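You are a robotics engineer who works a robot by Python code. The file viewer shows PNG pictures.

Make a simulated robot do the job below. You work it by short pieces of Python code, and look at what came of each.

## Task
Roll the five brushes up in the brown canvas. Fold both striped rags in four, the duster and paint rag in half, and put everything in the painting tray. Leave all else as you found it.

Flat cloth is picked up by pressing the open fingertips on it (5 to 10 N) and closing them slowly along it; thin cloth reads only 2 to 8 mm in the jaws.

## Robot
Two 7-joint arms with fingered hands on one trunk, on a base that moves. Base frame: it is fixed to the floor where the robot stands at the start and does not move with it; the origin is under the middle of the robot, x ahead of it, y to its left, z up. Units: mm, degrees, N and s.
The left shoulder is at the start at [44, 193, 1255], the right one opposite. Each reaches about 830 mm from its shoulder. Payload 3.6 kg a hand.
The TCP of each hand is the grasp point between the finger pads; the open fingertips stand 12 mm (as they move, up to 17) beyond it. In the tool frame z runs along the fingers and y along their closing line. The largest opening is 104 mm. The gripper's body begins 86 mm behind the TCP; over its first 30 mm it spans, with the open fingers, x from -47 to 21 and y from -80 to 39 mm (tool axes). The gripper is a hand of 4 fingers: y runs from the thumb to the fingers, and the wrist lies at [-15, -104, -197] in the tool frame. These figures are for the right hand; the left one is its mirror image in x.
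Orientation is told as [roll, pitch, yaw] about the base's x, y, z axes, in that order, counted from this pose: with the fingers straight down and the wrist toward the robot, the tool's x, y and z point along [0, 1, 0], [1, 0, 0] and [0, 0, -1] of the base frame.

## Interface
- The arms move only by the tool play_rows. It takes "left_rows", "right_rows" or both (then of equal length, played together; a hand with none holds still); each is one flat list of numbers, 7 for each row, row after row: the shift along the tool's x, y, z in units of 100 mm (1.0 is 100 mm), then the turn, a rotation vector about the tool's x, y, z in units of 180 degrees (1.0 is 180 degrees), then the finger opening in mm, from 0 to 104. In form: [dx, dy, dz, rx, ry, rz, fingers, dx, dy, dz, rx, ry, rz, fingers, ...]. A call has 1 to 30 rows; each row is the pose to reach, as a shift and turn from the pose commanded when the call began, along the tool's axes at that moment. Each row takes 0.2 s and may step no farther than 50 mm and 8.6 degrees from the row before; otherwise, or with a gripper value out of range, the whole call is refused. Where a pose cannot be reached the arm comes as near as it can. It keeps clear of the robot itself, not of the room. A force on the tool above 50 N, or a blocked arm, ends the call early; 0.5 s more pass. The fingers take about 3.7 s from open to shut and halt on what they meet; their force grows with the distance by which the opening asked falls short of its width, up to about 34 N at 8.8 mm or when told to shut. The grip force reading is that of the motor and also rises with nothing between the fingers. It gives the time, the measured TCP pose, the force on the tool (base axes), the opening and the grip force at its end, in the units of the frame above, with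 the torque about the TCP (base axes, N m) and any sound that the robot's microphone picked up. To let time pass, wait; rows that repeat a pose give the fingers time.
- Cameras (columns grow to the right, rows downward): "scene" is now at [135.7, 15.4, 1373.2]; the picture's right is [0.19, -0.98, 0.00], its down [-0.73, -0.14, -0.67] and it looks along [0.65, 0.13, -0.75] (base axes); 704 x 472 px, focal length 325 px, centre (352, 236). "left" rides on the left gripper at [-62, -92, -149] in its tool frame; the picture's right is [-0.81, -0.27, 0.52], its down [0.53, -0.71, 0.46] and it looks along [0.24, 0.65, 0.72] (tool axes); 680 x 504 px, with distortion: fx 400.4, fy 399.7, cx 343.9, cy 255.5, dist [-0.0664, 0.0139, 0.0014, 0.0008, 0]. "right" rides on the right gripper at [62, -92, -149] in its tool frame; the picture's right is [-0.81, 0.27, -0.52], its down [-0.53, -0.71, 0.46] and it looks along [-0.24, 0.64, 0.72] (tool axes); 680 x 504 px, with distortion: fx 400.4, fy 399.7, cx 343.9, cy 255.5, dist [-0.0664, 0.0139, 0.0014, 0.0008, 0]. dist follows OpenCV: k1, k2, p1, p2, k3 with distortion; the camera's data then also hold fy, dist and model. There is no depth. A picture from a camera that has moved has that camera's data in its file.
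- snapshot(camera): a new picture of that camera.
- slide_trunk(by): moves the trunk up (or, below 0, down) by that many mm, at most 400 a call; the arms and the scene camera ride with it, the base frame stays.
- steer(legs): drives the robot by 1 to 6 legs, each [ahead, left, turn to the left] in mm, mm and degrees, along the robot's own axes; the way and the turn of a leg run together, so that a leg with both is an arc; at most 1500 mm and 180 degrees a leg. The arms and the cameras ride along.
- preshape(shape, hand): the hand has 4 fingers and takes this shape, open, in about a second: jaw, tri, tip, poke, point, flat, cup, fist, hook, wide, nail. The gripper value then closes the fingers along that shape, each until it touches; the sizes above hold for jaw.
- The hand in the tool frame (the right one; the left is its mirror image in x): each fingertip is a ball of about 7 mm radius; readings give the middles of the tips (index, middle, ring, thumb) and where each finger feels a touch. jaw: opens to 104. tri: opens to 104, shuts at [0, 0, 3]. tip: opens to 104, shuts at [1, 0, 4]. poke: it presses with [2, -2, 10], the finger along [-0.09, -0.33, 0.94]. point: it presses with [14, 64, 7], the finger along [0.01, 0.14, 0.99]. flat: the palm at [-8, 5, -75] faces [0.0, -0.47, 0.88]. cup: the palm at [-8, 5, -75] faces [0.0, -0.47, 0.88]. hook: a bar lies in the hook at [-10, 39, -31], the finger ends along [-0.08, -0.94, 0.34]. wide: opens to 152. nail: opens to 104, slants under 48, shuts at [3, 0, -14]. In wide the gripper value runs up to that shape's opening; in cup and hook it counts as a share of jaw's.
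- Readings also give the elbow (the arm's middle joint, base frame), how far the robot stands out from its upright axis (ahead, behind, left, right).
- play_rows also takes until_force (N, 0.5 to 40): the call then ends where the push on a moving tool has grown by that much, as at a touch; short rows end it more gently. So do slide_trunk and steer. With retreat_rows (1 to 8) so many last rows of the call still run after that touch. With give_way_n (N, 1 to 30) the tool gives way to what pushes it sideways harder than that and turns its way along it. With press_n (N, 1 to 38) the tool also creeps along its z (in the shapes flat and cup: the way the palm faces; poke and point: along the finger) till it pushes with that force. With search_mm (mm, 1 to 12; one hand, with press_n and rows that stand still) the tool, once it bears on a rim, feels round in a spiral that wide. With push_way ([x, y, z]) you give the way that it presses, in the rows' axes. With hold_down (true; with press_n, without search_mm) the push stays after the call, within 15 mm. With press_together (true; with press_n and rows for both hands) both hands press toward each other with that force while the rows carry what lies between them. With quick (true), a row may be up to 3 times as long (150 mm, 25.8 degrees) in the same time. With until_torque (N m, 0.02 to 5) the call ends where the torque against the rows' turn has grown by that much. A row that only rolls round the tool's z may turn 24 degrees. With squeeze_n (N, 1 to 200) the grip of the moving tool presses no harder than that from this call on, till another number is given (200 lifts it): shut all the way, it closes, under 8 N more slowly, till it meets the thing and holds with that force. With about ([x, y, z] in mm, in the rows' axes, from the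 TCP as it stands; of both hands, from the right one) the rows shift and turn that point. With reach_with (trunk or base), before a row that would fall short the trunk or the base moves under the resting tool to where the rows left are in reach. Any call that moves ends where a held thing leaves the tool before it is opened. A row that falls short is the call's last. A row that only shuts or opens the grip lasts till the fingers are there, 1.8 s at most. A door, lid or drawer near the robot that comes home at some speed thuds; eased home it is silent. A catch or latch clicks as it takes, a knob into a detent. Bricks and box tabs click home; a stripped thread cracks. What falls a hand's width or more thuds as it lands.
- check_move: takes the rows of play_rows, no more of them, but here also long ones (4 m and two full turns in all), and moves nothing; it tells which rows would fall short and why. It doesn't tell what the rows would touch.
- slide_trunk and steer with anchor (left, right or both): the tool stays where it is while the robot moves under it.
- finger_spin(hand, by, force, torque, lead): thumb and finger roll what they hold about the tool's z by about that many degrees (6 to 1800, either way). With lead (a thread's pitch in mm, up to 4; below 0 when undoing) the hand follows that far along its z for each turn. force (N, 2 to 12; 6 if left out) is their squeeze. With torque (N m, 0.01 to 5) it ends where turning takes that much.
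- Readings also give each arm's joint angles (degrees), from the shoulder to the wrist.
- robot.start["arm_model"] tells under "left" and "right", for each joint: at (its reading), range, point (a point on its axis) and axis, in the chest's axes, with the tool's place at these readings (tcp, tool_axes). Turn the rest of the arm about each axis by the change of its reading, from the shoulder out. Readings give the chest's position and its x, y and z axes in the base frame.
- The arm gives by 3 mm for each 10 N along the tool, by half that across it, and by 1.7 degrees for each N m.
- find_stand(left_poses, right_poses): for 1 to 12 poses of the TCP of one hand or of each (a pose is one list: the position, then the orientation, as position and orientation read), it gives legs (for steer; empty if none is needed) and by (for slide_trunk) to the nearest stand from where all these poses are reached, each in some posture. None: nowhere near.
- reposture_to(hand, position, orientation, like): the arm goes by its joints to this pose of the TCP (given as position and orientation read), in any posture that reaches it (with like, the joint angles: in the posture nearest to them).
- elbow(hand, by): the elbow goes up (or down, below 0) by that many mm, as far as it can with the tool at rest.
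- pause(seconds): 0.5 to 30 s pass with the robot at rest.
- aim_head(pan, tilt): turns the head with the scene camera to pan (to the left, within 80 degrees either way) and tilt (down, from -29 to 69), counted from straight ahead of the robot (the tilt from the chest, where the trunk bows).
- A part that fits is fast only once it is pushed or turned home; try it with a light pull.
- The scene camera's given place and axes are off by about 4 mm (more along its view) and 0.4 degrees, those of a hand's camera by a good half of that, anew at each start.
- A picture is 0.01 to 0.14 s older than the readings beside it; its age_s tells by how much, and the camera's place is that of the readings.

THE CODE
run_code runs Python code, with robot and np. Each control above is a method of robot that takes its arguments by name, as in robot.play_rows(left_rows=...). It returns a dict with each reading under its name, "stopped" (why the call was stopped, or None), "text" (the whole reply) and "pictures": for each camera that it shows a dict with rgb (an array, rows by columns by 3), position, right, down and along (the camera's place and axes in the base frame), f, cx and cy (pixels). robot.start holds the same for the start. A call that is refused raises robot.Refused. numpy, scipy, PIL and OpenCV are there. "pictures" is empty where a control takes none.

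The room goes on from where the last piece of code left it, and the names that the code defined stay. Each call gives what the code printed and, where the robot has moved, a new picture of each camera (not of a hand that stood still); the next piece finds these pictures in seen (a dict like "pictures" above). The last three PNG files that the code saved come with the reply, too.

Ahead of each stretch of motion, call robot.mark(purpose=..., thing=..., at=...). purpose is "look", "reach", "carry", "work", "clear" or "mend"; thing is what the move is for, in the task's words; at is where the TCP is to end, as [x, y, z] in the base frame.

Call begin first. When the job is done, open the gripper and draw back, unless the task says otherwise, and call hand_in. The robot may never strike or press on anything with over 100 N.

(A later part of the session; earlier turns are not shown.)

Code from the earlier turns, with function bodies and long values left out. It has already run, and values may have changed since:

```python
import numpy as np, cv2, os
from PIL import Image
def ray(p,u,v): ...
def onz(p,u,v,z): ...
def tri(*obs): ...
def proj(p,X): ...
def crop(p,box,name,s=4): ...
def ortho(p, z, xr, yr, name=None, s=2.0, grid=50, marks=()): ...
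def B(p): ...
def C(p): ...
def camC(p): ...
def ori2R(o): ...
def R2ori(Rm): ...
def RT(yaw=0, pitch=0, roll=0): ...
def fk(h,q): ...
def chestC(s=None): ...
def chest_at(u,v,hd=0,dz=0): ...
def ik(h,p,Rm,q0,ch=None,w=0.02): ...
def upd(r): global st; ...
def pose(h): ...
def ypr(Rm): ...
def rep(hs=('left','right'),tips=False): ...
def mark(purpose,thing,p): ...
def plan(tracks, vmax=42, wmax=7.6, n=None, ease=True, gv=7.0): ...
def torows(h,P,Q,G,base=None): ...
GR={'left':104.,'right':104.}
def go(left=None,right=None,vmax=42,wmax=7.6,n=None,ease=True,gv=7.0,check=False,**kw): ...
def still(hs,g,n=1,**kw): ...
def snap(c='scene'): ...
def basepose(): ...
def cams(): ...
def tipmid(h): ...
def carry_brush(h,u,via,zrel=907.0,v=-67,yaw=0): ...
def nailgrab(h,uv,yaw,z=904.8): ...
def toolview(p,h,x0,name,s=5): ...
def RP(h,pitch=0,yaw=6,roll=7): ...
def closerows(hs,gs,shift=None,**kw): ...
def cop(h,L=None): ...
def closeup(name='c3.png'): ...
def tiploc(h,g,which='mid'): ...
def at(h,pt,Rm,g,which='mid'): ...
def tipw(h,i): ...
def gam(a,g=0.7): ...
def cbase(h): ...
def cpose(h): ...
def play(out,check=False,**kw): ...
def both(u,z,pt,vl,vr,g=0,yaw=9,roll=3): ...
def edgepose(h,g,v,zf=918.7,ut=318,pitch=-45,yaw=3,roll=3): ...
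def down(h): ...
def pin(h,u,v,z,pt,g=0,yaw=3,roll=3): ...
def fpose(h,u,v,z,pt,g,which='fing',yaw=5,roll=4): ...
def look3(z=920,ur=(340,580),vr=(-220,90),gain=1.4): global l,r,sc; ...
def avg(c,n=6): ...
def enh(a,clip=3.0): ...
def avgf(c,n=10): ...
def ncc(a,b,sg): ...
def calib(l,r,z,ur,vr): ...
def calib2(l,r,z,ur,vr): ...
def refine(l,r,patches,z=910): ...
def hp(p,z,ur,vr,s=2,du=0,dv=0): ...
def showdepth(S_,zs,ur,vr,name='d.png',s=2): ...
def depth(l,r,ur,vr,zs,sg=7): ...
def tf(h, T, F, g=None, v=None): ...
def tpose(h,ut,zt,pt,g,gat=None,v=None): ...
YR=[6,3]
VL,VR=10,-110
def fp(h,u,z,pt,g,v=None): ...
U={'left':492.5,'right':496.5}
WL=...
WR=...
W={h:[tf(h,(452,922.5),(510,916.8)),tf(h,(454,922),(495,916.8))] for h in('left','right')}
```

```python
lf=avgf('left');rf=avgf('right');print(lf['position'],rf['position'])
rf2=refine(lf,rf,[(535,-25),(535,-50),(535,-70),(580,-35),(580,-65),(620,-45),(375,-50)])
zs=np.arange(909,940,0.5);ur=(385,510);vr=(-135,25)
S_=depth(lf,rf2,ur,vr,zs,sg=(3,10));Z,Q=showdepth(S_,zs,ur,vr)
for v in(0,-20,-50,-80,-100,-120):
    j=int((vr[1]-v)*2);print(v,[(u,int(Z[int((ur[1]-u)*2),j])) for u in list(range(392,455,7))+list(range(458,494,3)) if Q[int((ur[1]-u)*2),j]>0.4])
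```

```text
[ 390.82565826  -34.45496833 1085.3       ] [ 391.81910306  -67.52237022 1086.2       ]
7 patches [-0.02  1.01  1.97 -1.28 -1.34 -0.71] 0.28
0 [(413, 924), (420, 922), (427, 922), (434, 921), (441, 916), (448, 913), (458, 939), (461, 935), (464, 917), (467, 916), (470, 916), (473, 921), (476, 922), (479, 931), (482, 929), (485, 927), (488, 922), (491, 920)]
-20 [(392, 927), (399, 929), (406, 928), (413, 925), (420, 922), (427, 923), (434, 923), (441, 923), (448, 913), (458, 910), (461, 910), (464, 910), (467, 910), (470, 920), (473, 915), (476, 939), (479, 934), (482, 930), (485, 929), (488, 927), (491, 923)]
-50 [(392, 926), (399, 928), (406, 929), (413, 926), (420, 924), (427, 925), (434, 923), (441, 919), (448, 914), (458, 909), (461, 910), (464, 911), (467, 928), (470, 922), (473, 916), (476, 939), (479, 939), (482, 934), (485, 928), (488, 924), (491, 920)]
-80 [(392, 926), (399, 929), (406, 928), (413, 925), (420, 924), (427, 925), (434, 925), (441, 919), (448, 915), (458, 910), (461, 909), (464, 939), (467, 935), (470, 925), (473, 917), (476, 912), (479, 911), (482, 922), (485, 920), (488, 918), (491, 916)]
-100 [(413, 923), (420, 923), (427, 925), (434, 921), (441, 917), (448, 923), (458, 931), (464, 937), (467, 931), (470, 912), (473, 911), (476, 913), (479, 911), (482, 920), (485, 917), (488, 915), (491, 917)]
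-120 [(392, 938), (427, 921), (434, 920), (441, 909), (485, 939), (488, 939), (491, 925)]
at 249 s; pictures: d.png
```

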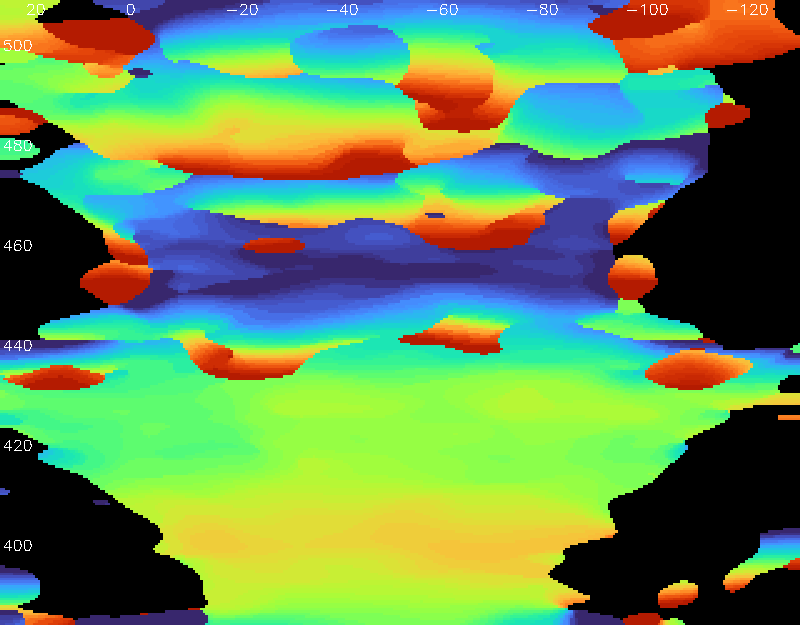

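```python
GR['left']=25;GR['right']=27
W={h:[tf(h,(458,921.5),(497,918.5)),tf(h,(458,916.2),(496,917.8))] for h in('left','right')}
mark('reach','brown canvas',W['left'][-1][0])
go(**W,vmax=4,gv=4,wmax=5,ease=False)
rep(tips=True);print(cop('left'),cop('right'))
W={h:[tf(h,(458,916.2),(488,917.6)),tf(h,(458.5,916.2),(482,917.4))] for h in('left','right')}
go(**W,vmax=4,gv=3.5,wmax=5,ease=False)
rep(tips=True);print(cop('left'),cop('right'))
closeup()
```

```text
t 249.9 stopped: None
  left [477.1   9.8 923.9] ypr [-5.9 -4.5 -2.7] w 22.8 gf 0.0 F [-1.1  0.2  6.8] q [34, 28, -43, 106, 13, -72, 43] elb [ 155.  243. 1061.]
    tips [[-5.3, 18.0, 3.0], [11.2, 18.6, 4.4], [27.8, 18.9, -0.6], [1.2, -19.7, 3.3]] -> [[494.6, 2.5, 922.6], [497.0, 18.8, 920.5], [498.7, 35.5, 924.7], [457.9, 12.8, 919.0]] {'left_touch': [None, None, None, [-3.3, -22.6, 12.9]]}
  right [ 477.4 -109.6  924. ] ypr [ 6.  -4.6  2.7] w 23.1 gf 0.1 F [-0.9 -0.5  6.6] q [35, 19, -45, 103, 7, -75, 44] elb [ 168. -352. 1048.]
    tips [[6.2, 18.9, 3.4], [-10.8, 19.1, 4.4], [-28.2, 18.7, 0.3], [0.1, -17.8, 3.2]] -> [[495.7, -101.3, 922.4], [497.8, -118.1, 920.6], [499.0, -135.7, 923.9], [460.0, -111.2, 919.4]] {'right_touch': [None, None, None, [3.0, -20.6, 11.6]]}
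  extra {"left joints allow a turn about the tool's z of": [200.0, -40.0], "right joints allow a turn about the tool's z of": [40.0, -170.0]}
(np.float64(-24.4), np.float64(9.5), np.float64(6.8)) (np.float64(-13.4), np.float64(4.1), np.float64(6.6))
t 251.4 stopped: None
  left [470.2  10.  921.4] ypr [-5.9 -6.2 -2.3] w 7.3 gf 6.3 F [-0.1 -1.   0.7] q [32, 29, -44, 109, 10, -71, 44] elb [ 146.  246. 1057.]
    tips [[-6.0, 9.5, 4.0], [11.2, 9.2, 3.9], [28.5, 7.6, 0.1], [0.1, -3.0, -0.3]] -> [[479.4, 2.9, 918.7], [480.9, 20.0, 918.1], [480.8, 37.5, 921.0], [467.2, 10.4, 921.4]] {}
  right [ 470.4 -110.5  921.5] ypr [ 6.  -6.2  2.3] w 8.8 gf 6.0 F [ 0.1 -0.1  0.9] q [33, 20, -46, 106, 4, -74, 45] elb [ 159. -356. 1044.]
    tips [[5.6, 11.3, 2.7], [-10.5, 8.8, 1.8], [-27.7, 6.9, 0.1], [0.9, -2.3, -0.2]] -> [[481.2, -103.7, 920.3], [480.4, -120.0, 920.2], [480.2, -137.3, 921.0], [468.0, -109.9, 921.5]] {}
  extra {"left joints allow a turn about the tool's z of": [210.0, -40.0], "right joints allow a turn about the tool's z of": [40.0, -210.0]}
(np.float64(-4.3), np.float64(137.8), np.float64(0.7)) (np.float64(40.6), np.float64(58.3), np.float64(0.9))
at 252 s; pictures: scene, right, left, c3.png
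```

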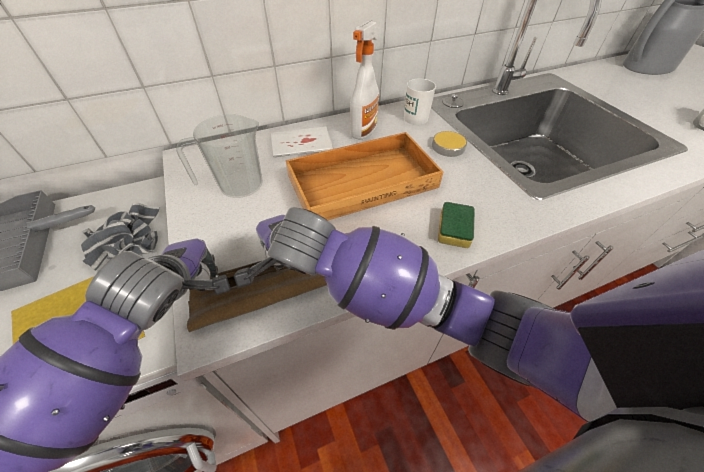

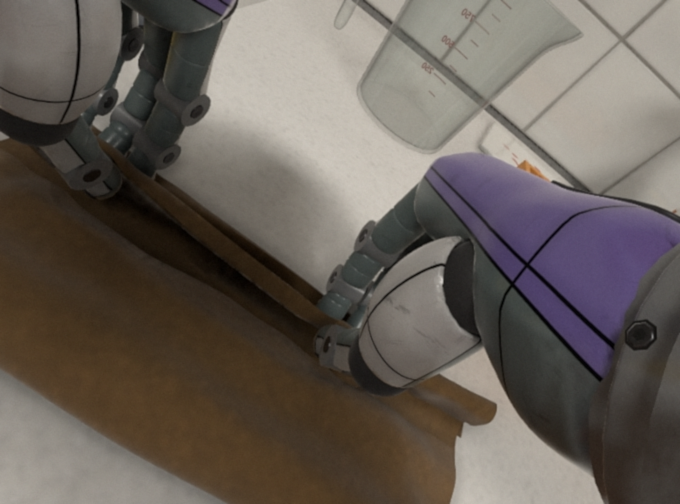

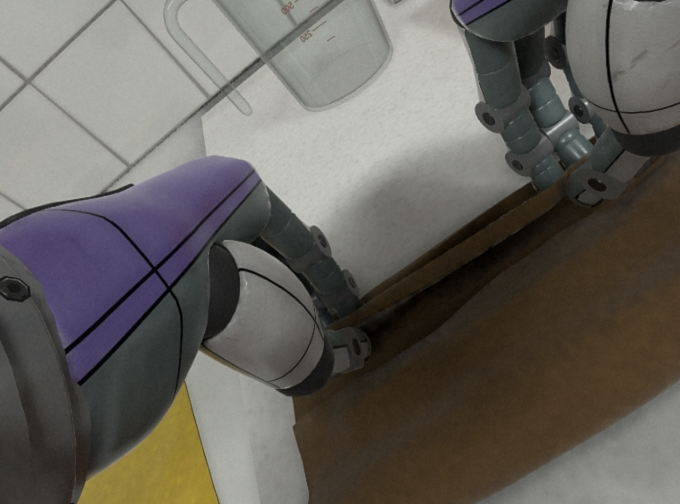

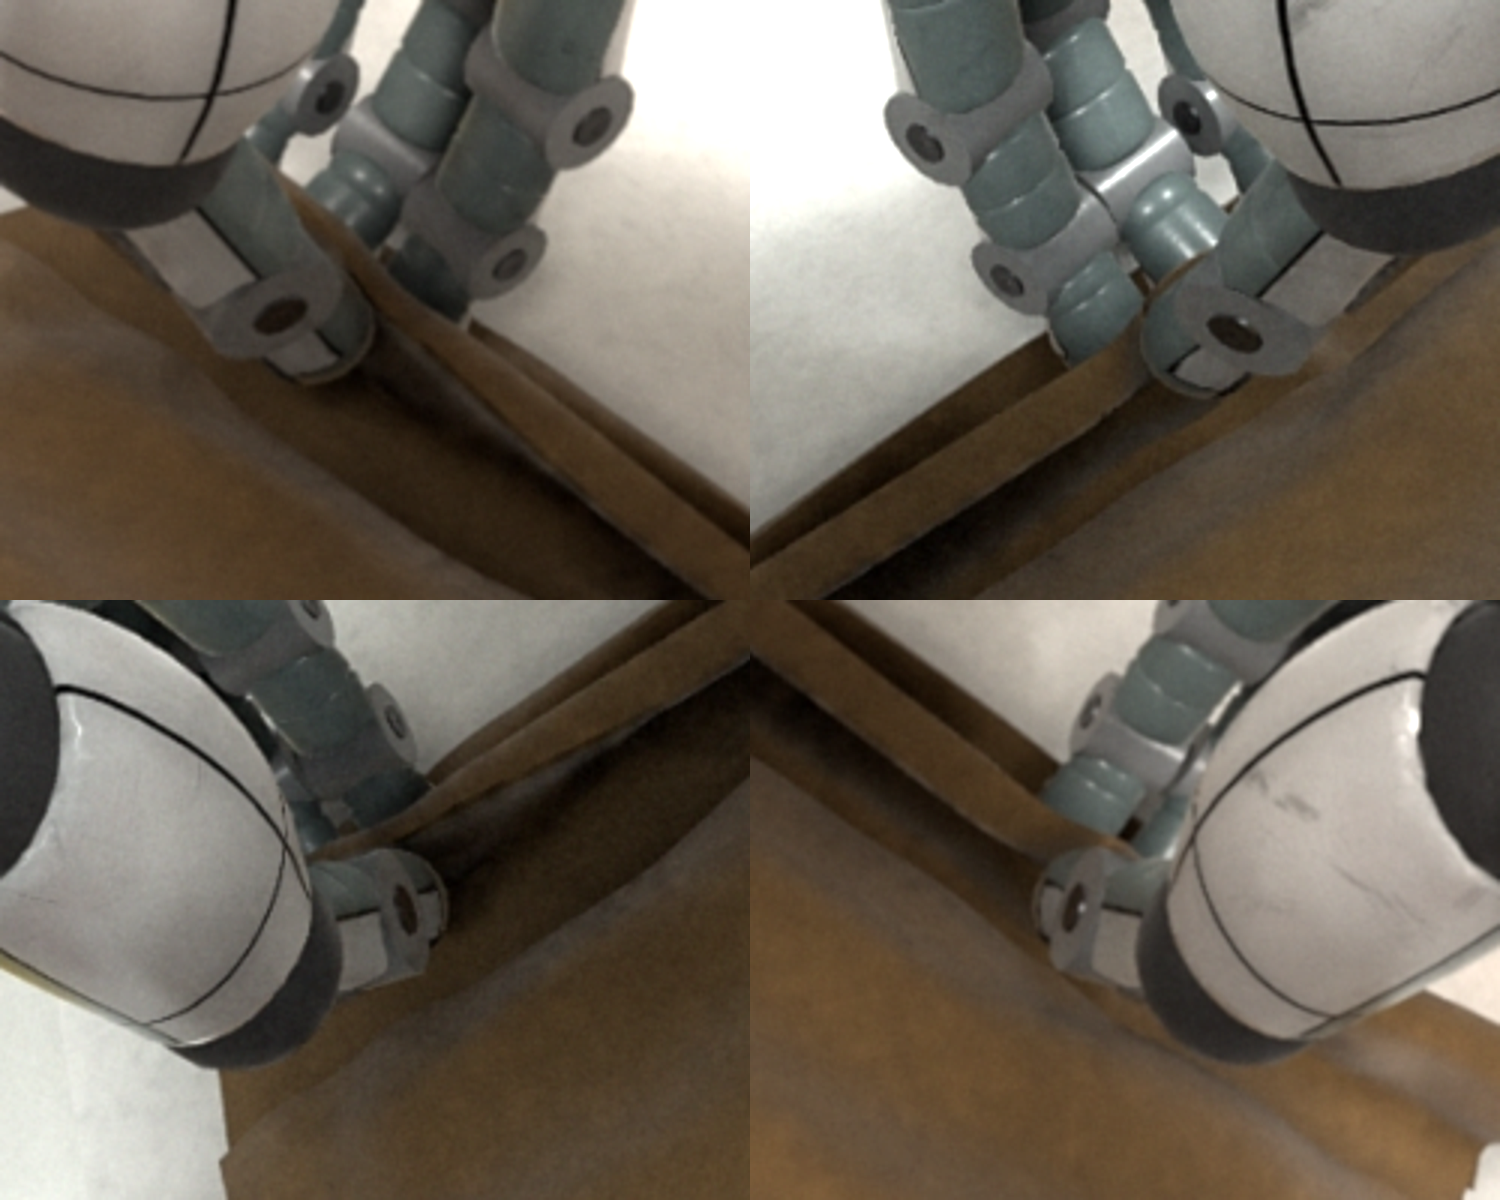

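```python
mark('work','brown canvas',(452,10,965))
still(['left','right'],0,4)
rep(tips=True)
def pin(h,u,v,z,pt,g=0,yaw=None,roll=None):
    Rm=RP(h,pt,YR[0] if yaw is None else yaw,YR[1] if roll is None else roll);return (np.array([u,v,z])-Rm@np.array([0,0,3.]),Rm,g)
path=[(470,928,-6),(460,945,-3),(446,962,0)]
W={'left':[pin('left',u,10,z,pt) for u,z,pt in path],'right':[pin('right',u,-110.5,z,pt) for u,z,pt in path]}
go(**W,vmax=7,wmax=6)
rep(tips=True)
closeup()
```

```text
t 253.4 stopped: None
  left [470.2   9.7 921.5] ypr [-5.9 -6.2 -2.3] w 2.1 gf 19.6 F [-0.  -1.8  1.4] q [32, 28, -44, 109, 10, -71, 44] elb [ 146.  246. 1057.]
    tips [[-4.8, 8.1, 3.5], [11.0, 4.7, 2.5], [28.2, 2.7, 0.6], [-0.2, -4.2, 0.6]] -> [[478.1, 3.9, 919.1], [476.3, 20.0, 919.1], [476.0, 37.4, 920.1], [466.1, 9.9, 920.5]] {}
  right [ 470.3 -110.4  921.9] ypr [ 6.  -6.1  2.3] w 2.8 gf 20.2 F [-0.   0.5  3.3] q [33, 20, -46, 106, 4, -75, 45] elb [ 159. -356. 1044.]
    tips [[6.3, 8.0, 3.7], [-10.5, 6.3, 2.5], [-27.9, 3.4, 0.5], [0.3, -2.8, 0.9]] -> [[477.9, -103.1, 919.3], [477.9, -120.1, 919.7], [476.7, -137.7, 920.7], [467.6, -110.4, 920.7]] {}
  extra {'left_mean force': [0.27, -0.86, 1.37], 'right_mean force': [0.08, 0.14, 2.46], "left joints allow a turn about the tool's z of": [210.0, -40.0], "right joints allow a turn about the tool's z of": [40.0, -210.0]}
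t 255.9 stopped: None
  left [446.5   9.9 964.3] ypr [-6.2  0.  -2.9] w 1.8 gf 19.5 F [-0.3 -2.3  0.1] q [36, 29, -41, 116, 19, -84, 43] elb [ 162.  251. 1068.]
    tips [[-3.8, 7.7, 4.3], [10.8, 5.1, 3.3], [28.2, 2.7, 0.6], [0.9, -4.0, 1.0]] -> [[453.7, 5.1, 960.2], [452.7, 19.9, 960.5], [452.2, 37.6, 962.3], [442.6, 11.2, 963.3]] {}
  right [ 445.9 -110.1  965.7] ypr [6.  0.  2.7] w 2.1 gf 20.0 F [ 0.   1.7 -0.2] q [36, 19, -43, 113, 12, -89, 44] elb [ 175. -353. 1052.]
    tips [[5.2, 8.2, 3.8], [-11.8, 5.6, 2.2], [-28.1, 2.1, 0.8], [0.3, -2.8, 0.9]] -> [[453.5, -103.9, 962.1], [452.7, -121.1, 962.9], [451.0, -137.7, 963.6], [443.1, -110.0, 964.8]] {}
  extra {"left joints allow a turn about the tool's z of": [210.0, -40.0], "right joints allow a turn about the tool's z of": [40.0, -210.0]}
at 256 s; pictures: scene, right, left, c3.png
```

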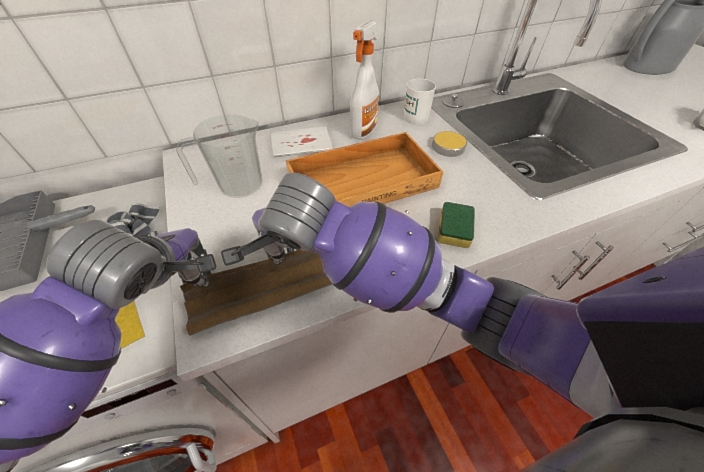

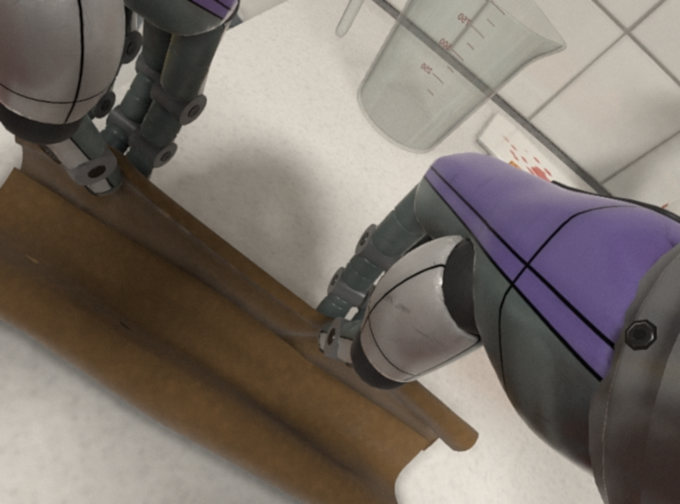

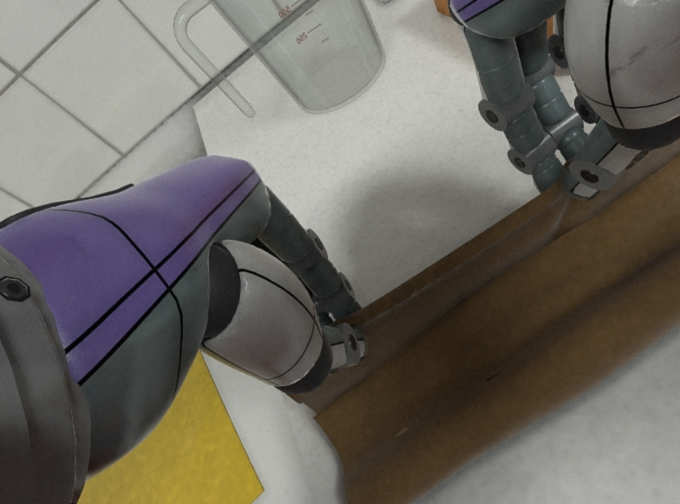

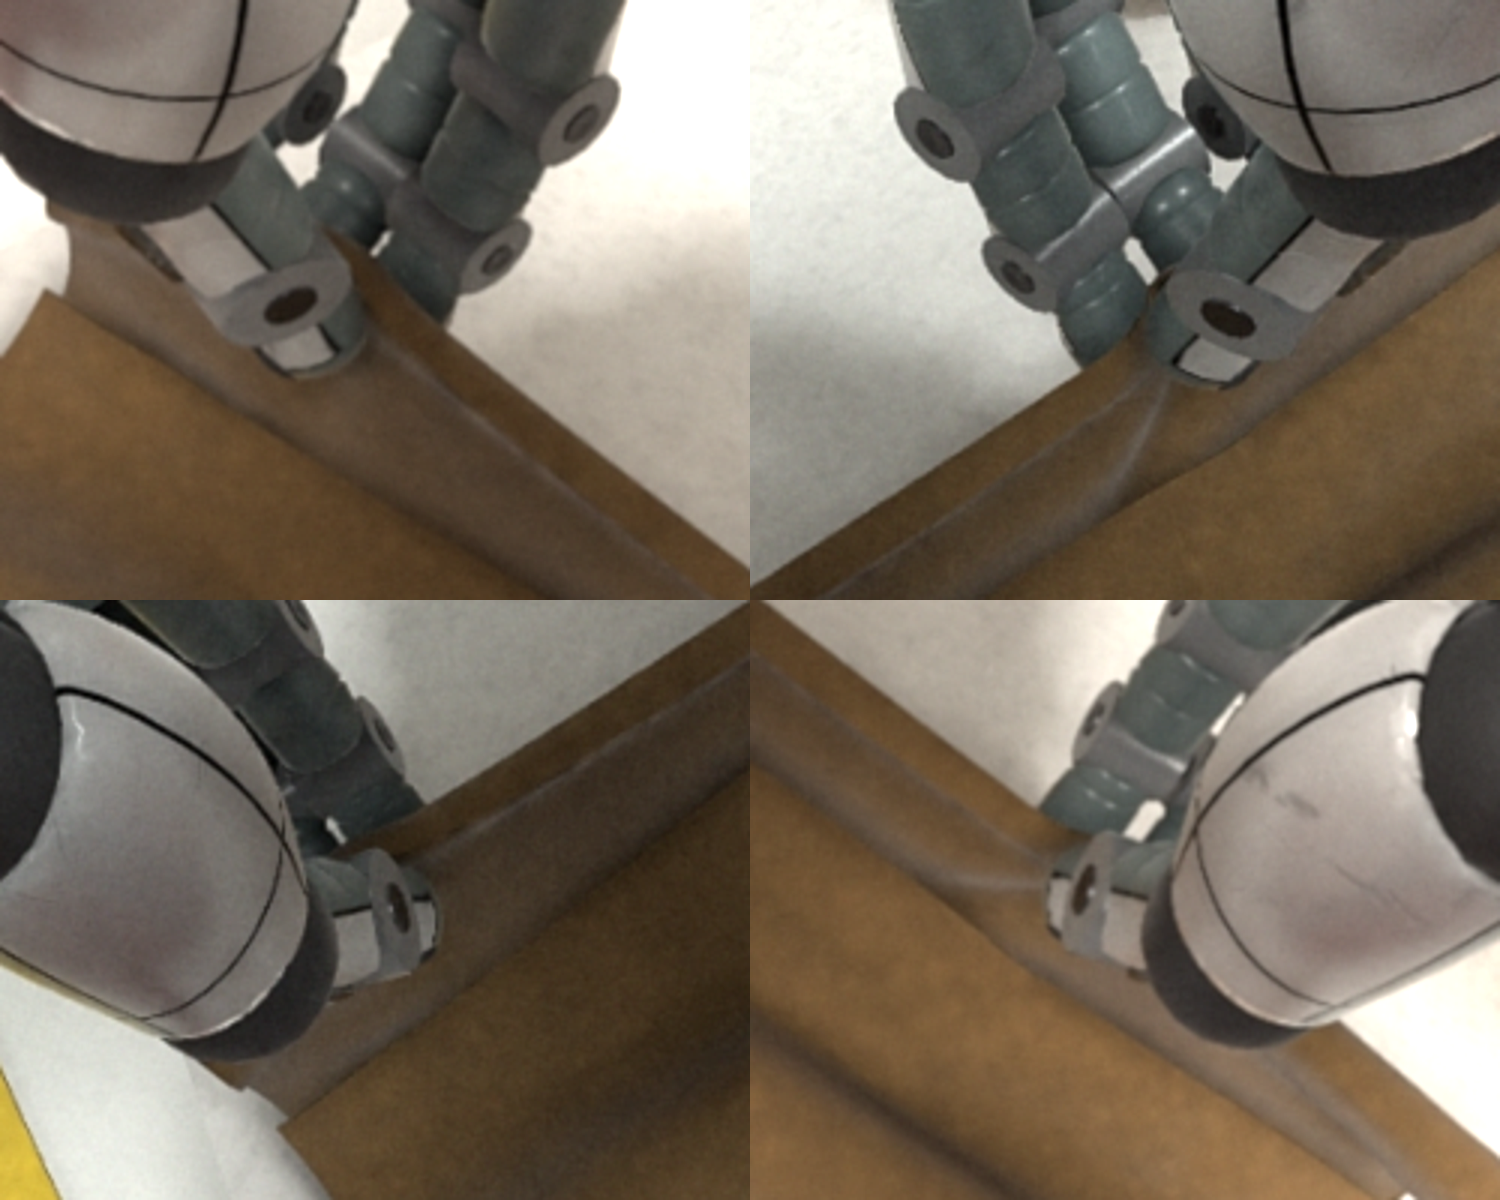

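```python
path=[(434,976,0),(424,989,0)]
W={'left':[pin('left',u,8.8,z,pt) for u,z,pt in path],'right':[pin('right',u,-109,z,pt) for u,z,pt in path]}
mark('work','brown canvas',W['left'][-1][0])
go(**W,vmax=5,wmax=6)
rep()
lf=avgf('left');rf=avgf('right')
Image.fromarray(np.hstack([enh(lf['rgb'].astype(np.uint8),2),enh(rf['rgb'].astype(np.uint8),2)])).resize((1904,706),Image.BICUBIC).save('lr.png')
look3(920)
```

```text
t 258.7 stopped: None
  left [424.3   9.6 992.4] ypr [-6.2  0.  -2.9] w 1.8 gf 20.1 F [-0.1 -1.1  0.1] q [36, 30, -40, 123, 20, -91, 45] elb [ 161.  255. 1071.]
  right [ 424.  -109.4  992.4] ypr [5.9 0.2 3.4] w 2.1 gf 20.2 F [ 0.2  0.5 -0.1] q [36, 19, -42, 119, 12, -95, 45] elb [ 175. -354. 1052.]
  extra {"left joints allow a turn about the tool's z of": [220.0, -30.0], "right joints allow a turn about the tool's z of": [30.0, -230.0]}
at 263 s; pictures: scene, right, left, lr.png, l3.png
```

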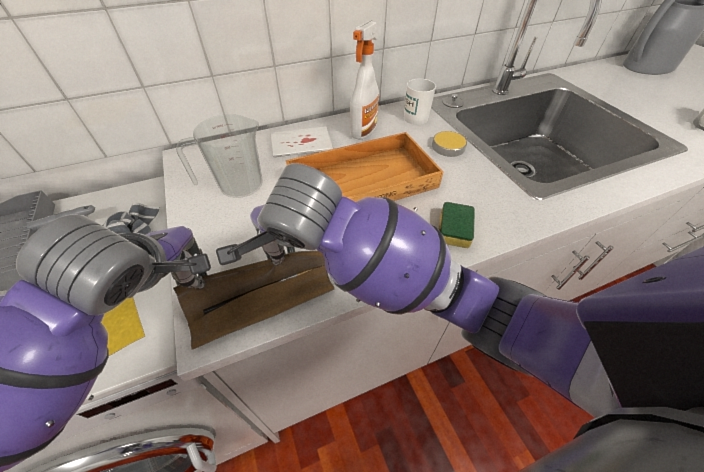

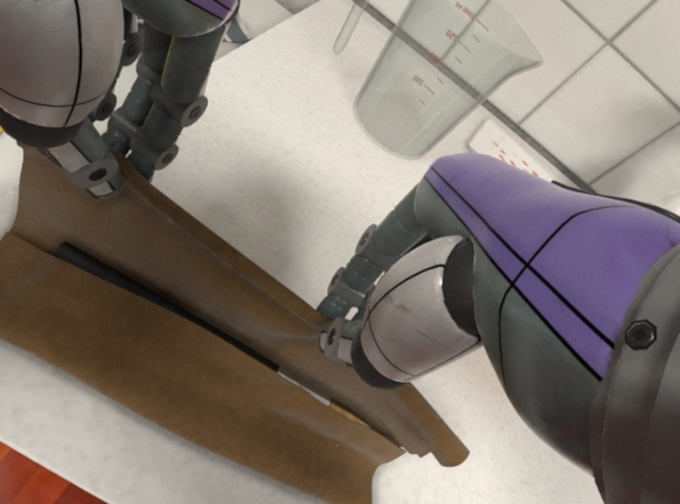

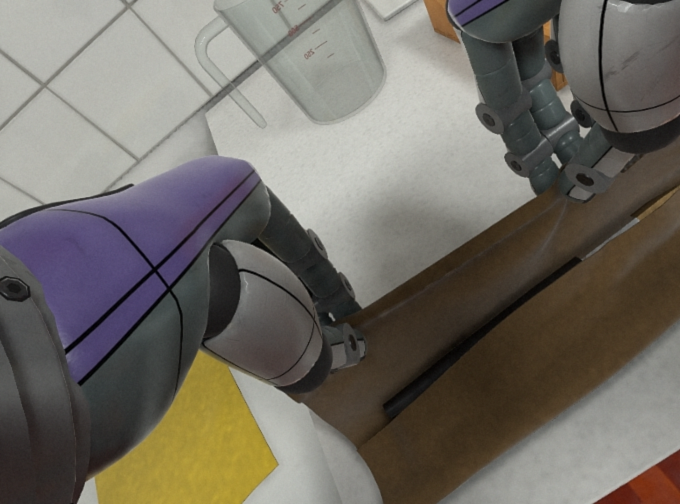

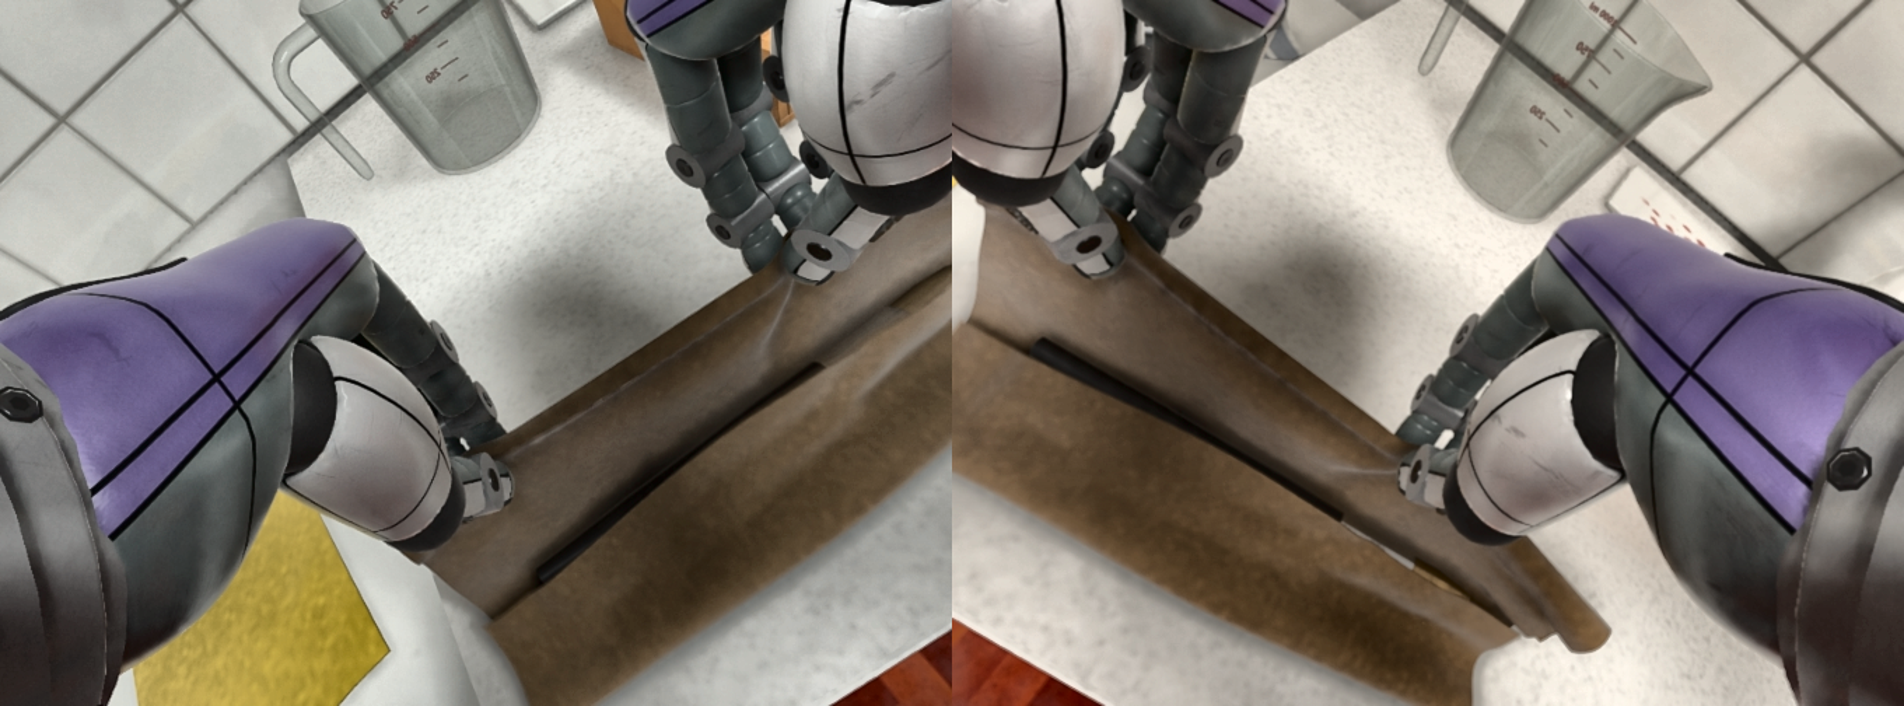

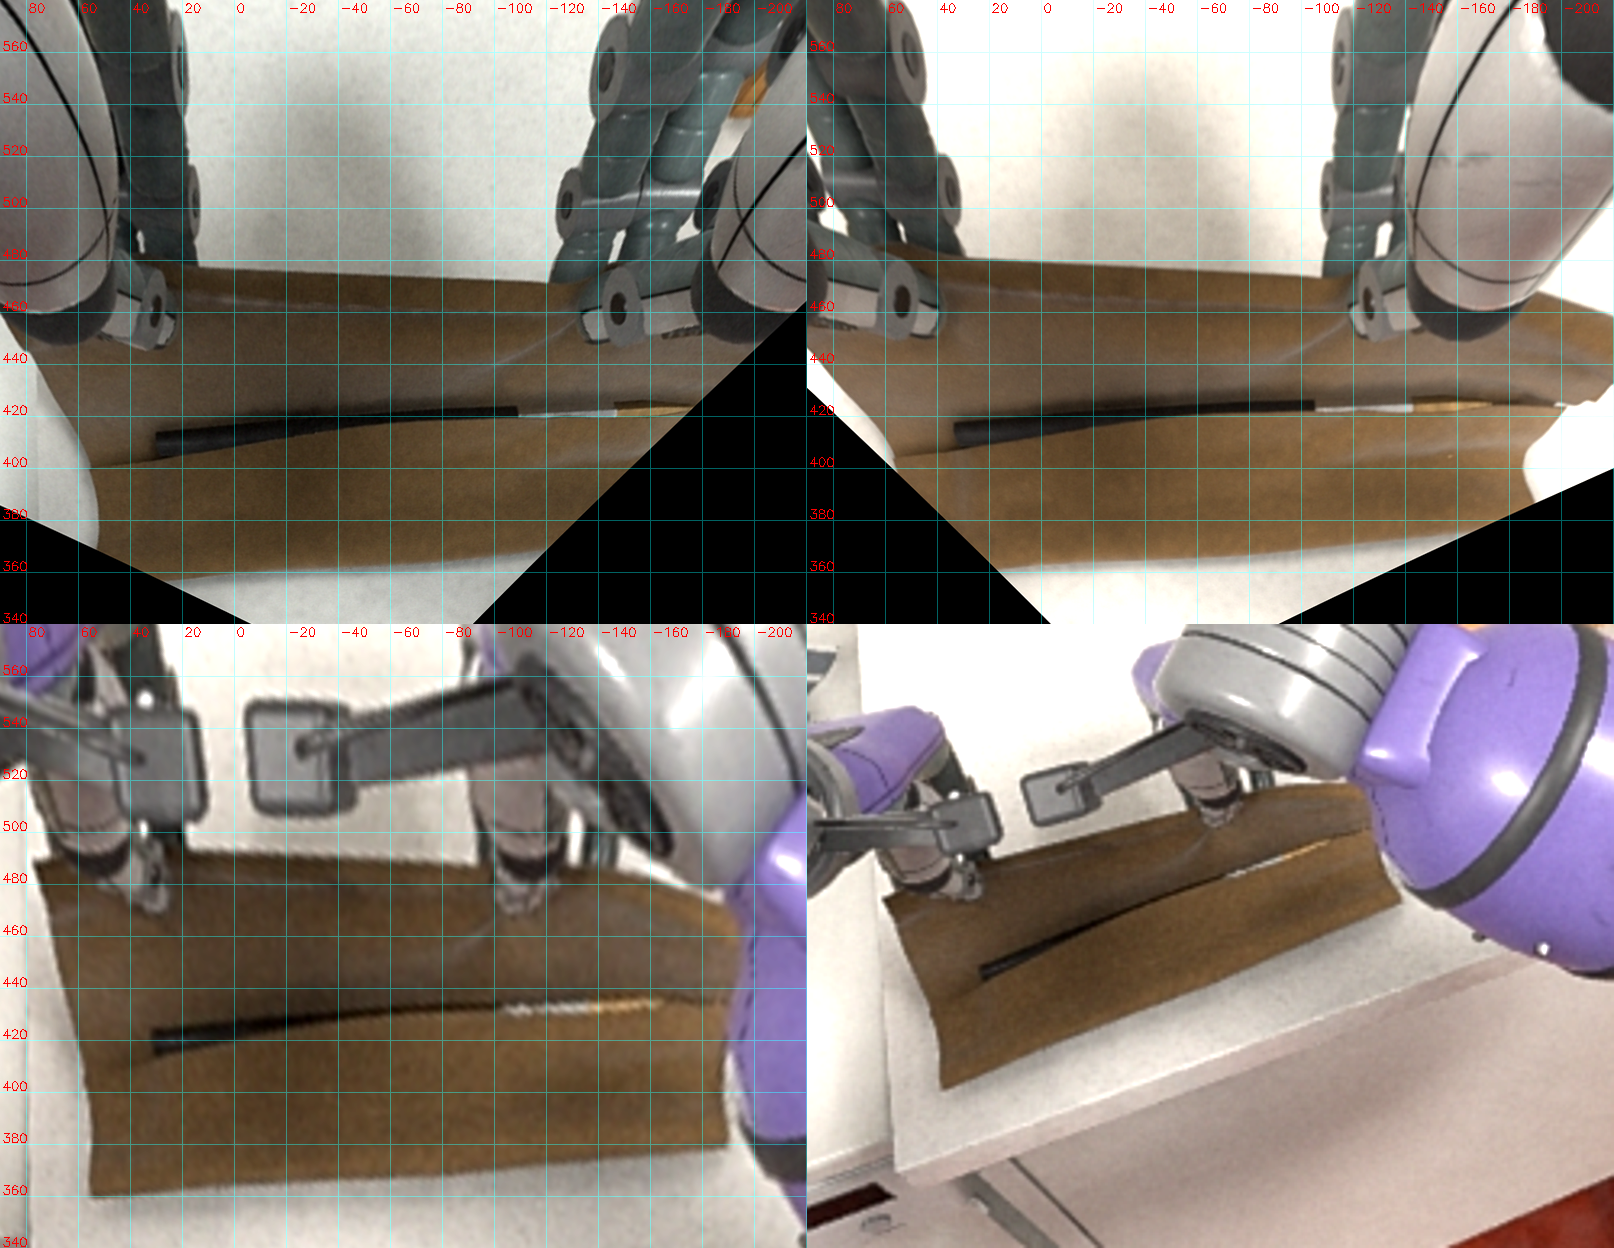

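```python
print(lf['position'],rf['position'])
print(tri((lf,385,411),(rf,62,248)), tri((lf,581,259),(rf,278,370)))
rf2=refine(lf,rf,[(535,-25),(535,-50),(535,-70),(580,-35),(580,-65),(620,-45),(345,-50),(345,-25)])
zs=np.arange(909,950,0.5);ur=(345,430);vr=(-135,35)
S_=depth(lf,rf2,ur,vr,zs,sg=(3,12));Z,Q=showdepth(S_,zs,ur,vr)
for v in(20,0,-20,-50,-80,-100):
    j=int((vr[1]-v)*2);print(v,[(u,int(Z[int((ur[1]-u)*2),j])) for u in list(range(356,420,4)) if Q[int((ur[1]-u)*2),j]>0.4])
```

```text
[ 325.04352548  -34.35005889 1143.9       ] [ 327.22880197  -66.6431629  1145.1       ]
(array([410.1,  29.4, 923.8]), [1.5, 1.5]) (array([ 411.5, -101.1,  944.8]), [1.4, 1.4])
8 patches [-0.17  1.16  1.82 -1.01 -1.3  -0.49] 0.08
20 [(356, 909), (364, 918), (368, 916), (392, 943), (396, 930), (400, 923), (404, 914), (408, 949), (412, 944), (416, 935)]
0 [(356, 911), (360, 949), (364, 924), (368, 909), (372, 924), (376, 929), (380, 925), (392, 949), (396, 938), (400, 931), (404, 924), (408, 915), (412, 947), (416, 937)]
-20 [(356, 911), (360, 949), (364, 929), (368, 909), (372, 925), (376, 925), (380, 920), (388, 929), (392, 937), (396, 949), (400, 938), (404, 932), (408, 925), (412, 915), (416, 946)]
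-50 [(356, 915), (360, 909), (364, 931), (368, 915), (372, 921), (376, 924), (380, 924), (384, 917), (388, 930), (392, 929), (396, 927), (400, 948), (404, 938), (408, 929), (412, 919), (416, 949)]
-80 [(356, 946), (360, 909), (364, 928), (368, 918), (372, 914), (376, 924), (380, 924), (384, 921), (388, 938), (392, 929), (396, 935), (400, 933), (404, 941), (408, 931), (412, 922), (416, 949)]
-100 [(356, 909), (360, 909), (364, 909), (368, 913), (372, 913), (376, 922), (380, 922), (384, 929), (388, 949), (392, 929), (396, 936), (400, 933), (416, 949)]
at 263 s; pictures: d.png
```

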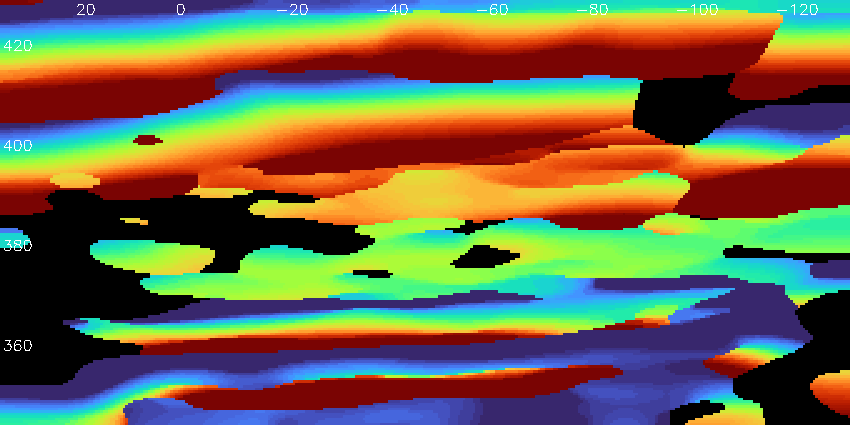

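```python
path=[(402,986,-8),(381,974,-18),(368,957,-27),(363,940,-33),(363,928,-35)]
W={'left':[pin('left',u-2,8.8,z,pt) for u,z,pt in path],'right':[pin('right',u+1,-109,z,pt) for u,z,pt in path]}
go(**W,vmax=8,wmax=6,check=True)
mark('work','brown canvas',W['left'][-1][0])
go(**W,vmax=8,wmax=6)
rep(tips=True)
closeup()
look3(925,ur=(300,480))
```

```text
15 rows; every row is in reach
left fingertips at the last pose, as now bent (base frame): [[348.0, 115.0, 932.0], [342.0, 129.0, 931.0], [336.0, 145.0, 933.0], [336.0, 118.0, 927.0]]
right fingertips at the last pose, as now bent (base frame): [[385.0, 14.0, 931.0], [391.0, -2.0, 932.0], [392.0, -19.0, 932.0], [378.0, 4.0, 928.0]]
t 270.0 stopped: None
  left [358.3   8.6 930.3] ypr [ -7.2 -34.5   1.1] w 1.8 gf 19.9 F [ 0.8 -0.7  0.3] q [4, 38, -52, 127, -47, -57, 73] elb [  11.  290. 1049.]
    tips [[-3.8, 7.7, 4.3], [11.7, 6.5, 3.0], [28.2, 2.7, 0.6], [0.9, -4.0, 1.0]] -> [[366.6, 3.8, 931.1], [366.6, 19.4, 931.7], [364.0, 36.3, 931.8], [355.7, 9.8, 927.2]] {}
  right [ 362.2 -109.7  930.3] ypr [  7.6 -34.8  -1.2] w 2.1 gf 19.9 F [-0.1  0.3  0.7] q [11, 31, -61, 123, -49, -64, 72] elb [  43. -408. 1029.]
    tips [[5.2, 8.2, 3.8], [-11.7, 6.3, 2.8], [-28.1, 2.1, 0.8], [-1.5, -2.0, 0.9]] -> [[370.4, -103.5, 931.8], [370.3, -120.5, 931.8], [367.7, -137.3, 931.3], [361.3, -111.4, 928.4]] {}
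  extra {"left joints allow a turn about the tool's z of": [290.0, -20.0], "right joints allow a turn about the tool's z of": [20.0, -290.0]}
at 272 s; pictures: scene, right, left, c3.png, l3.png
```

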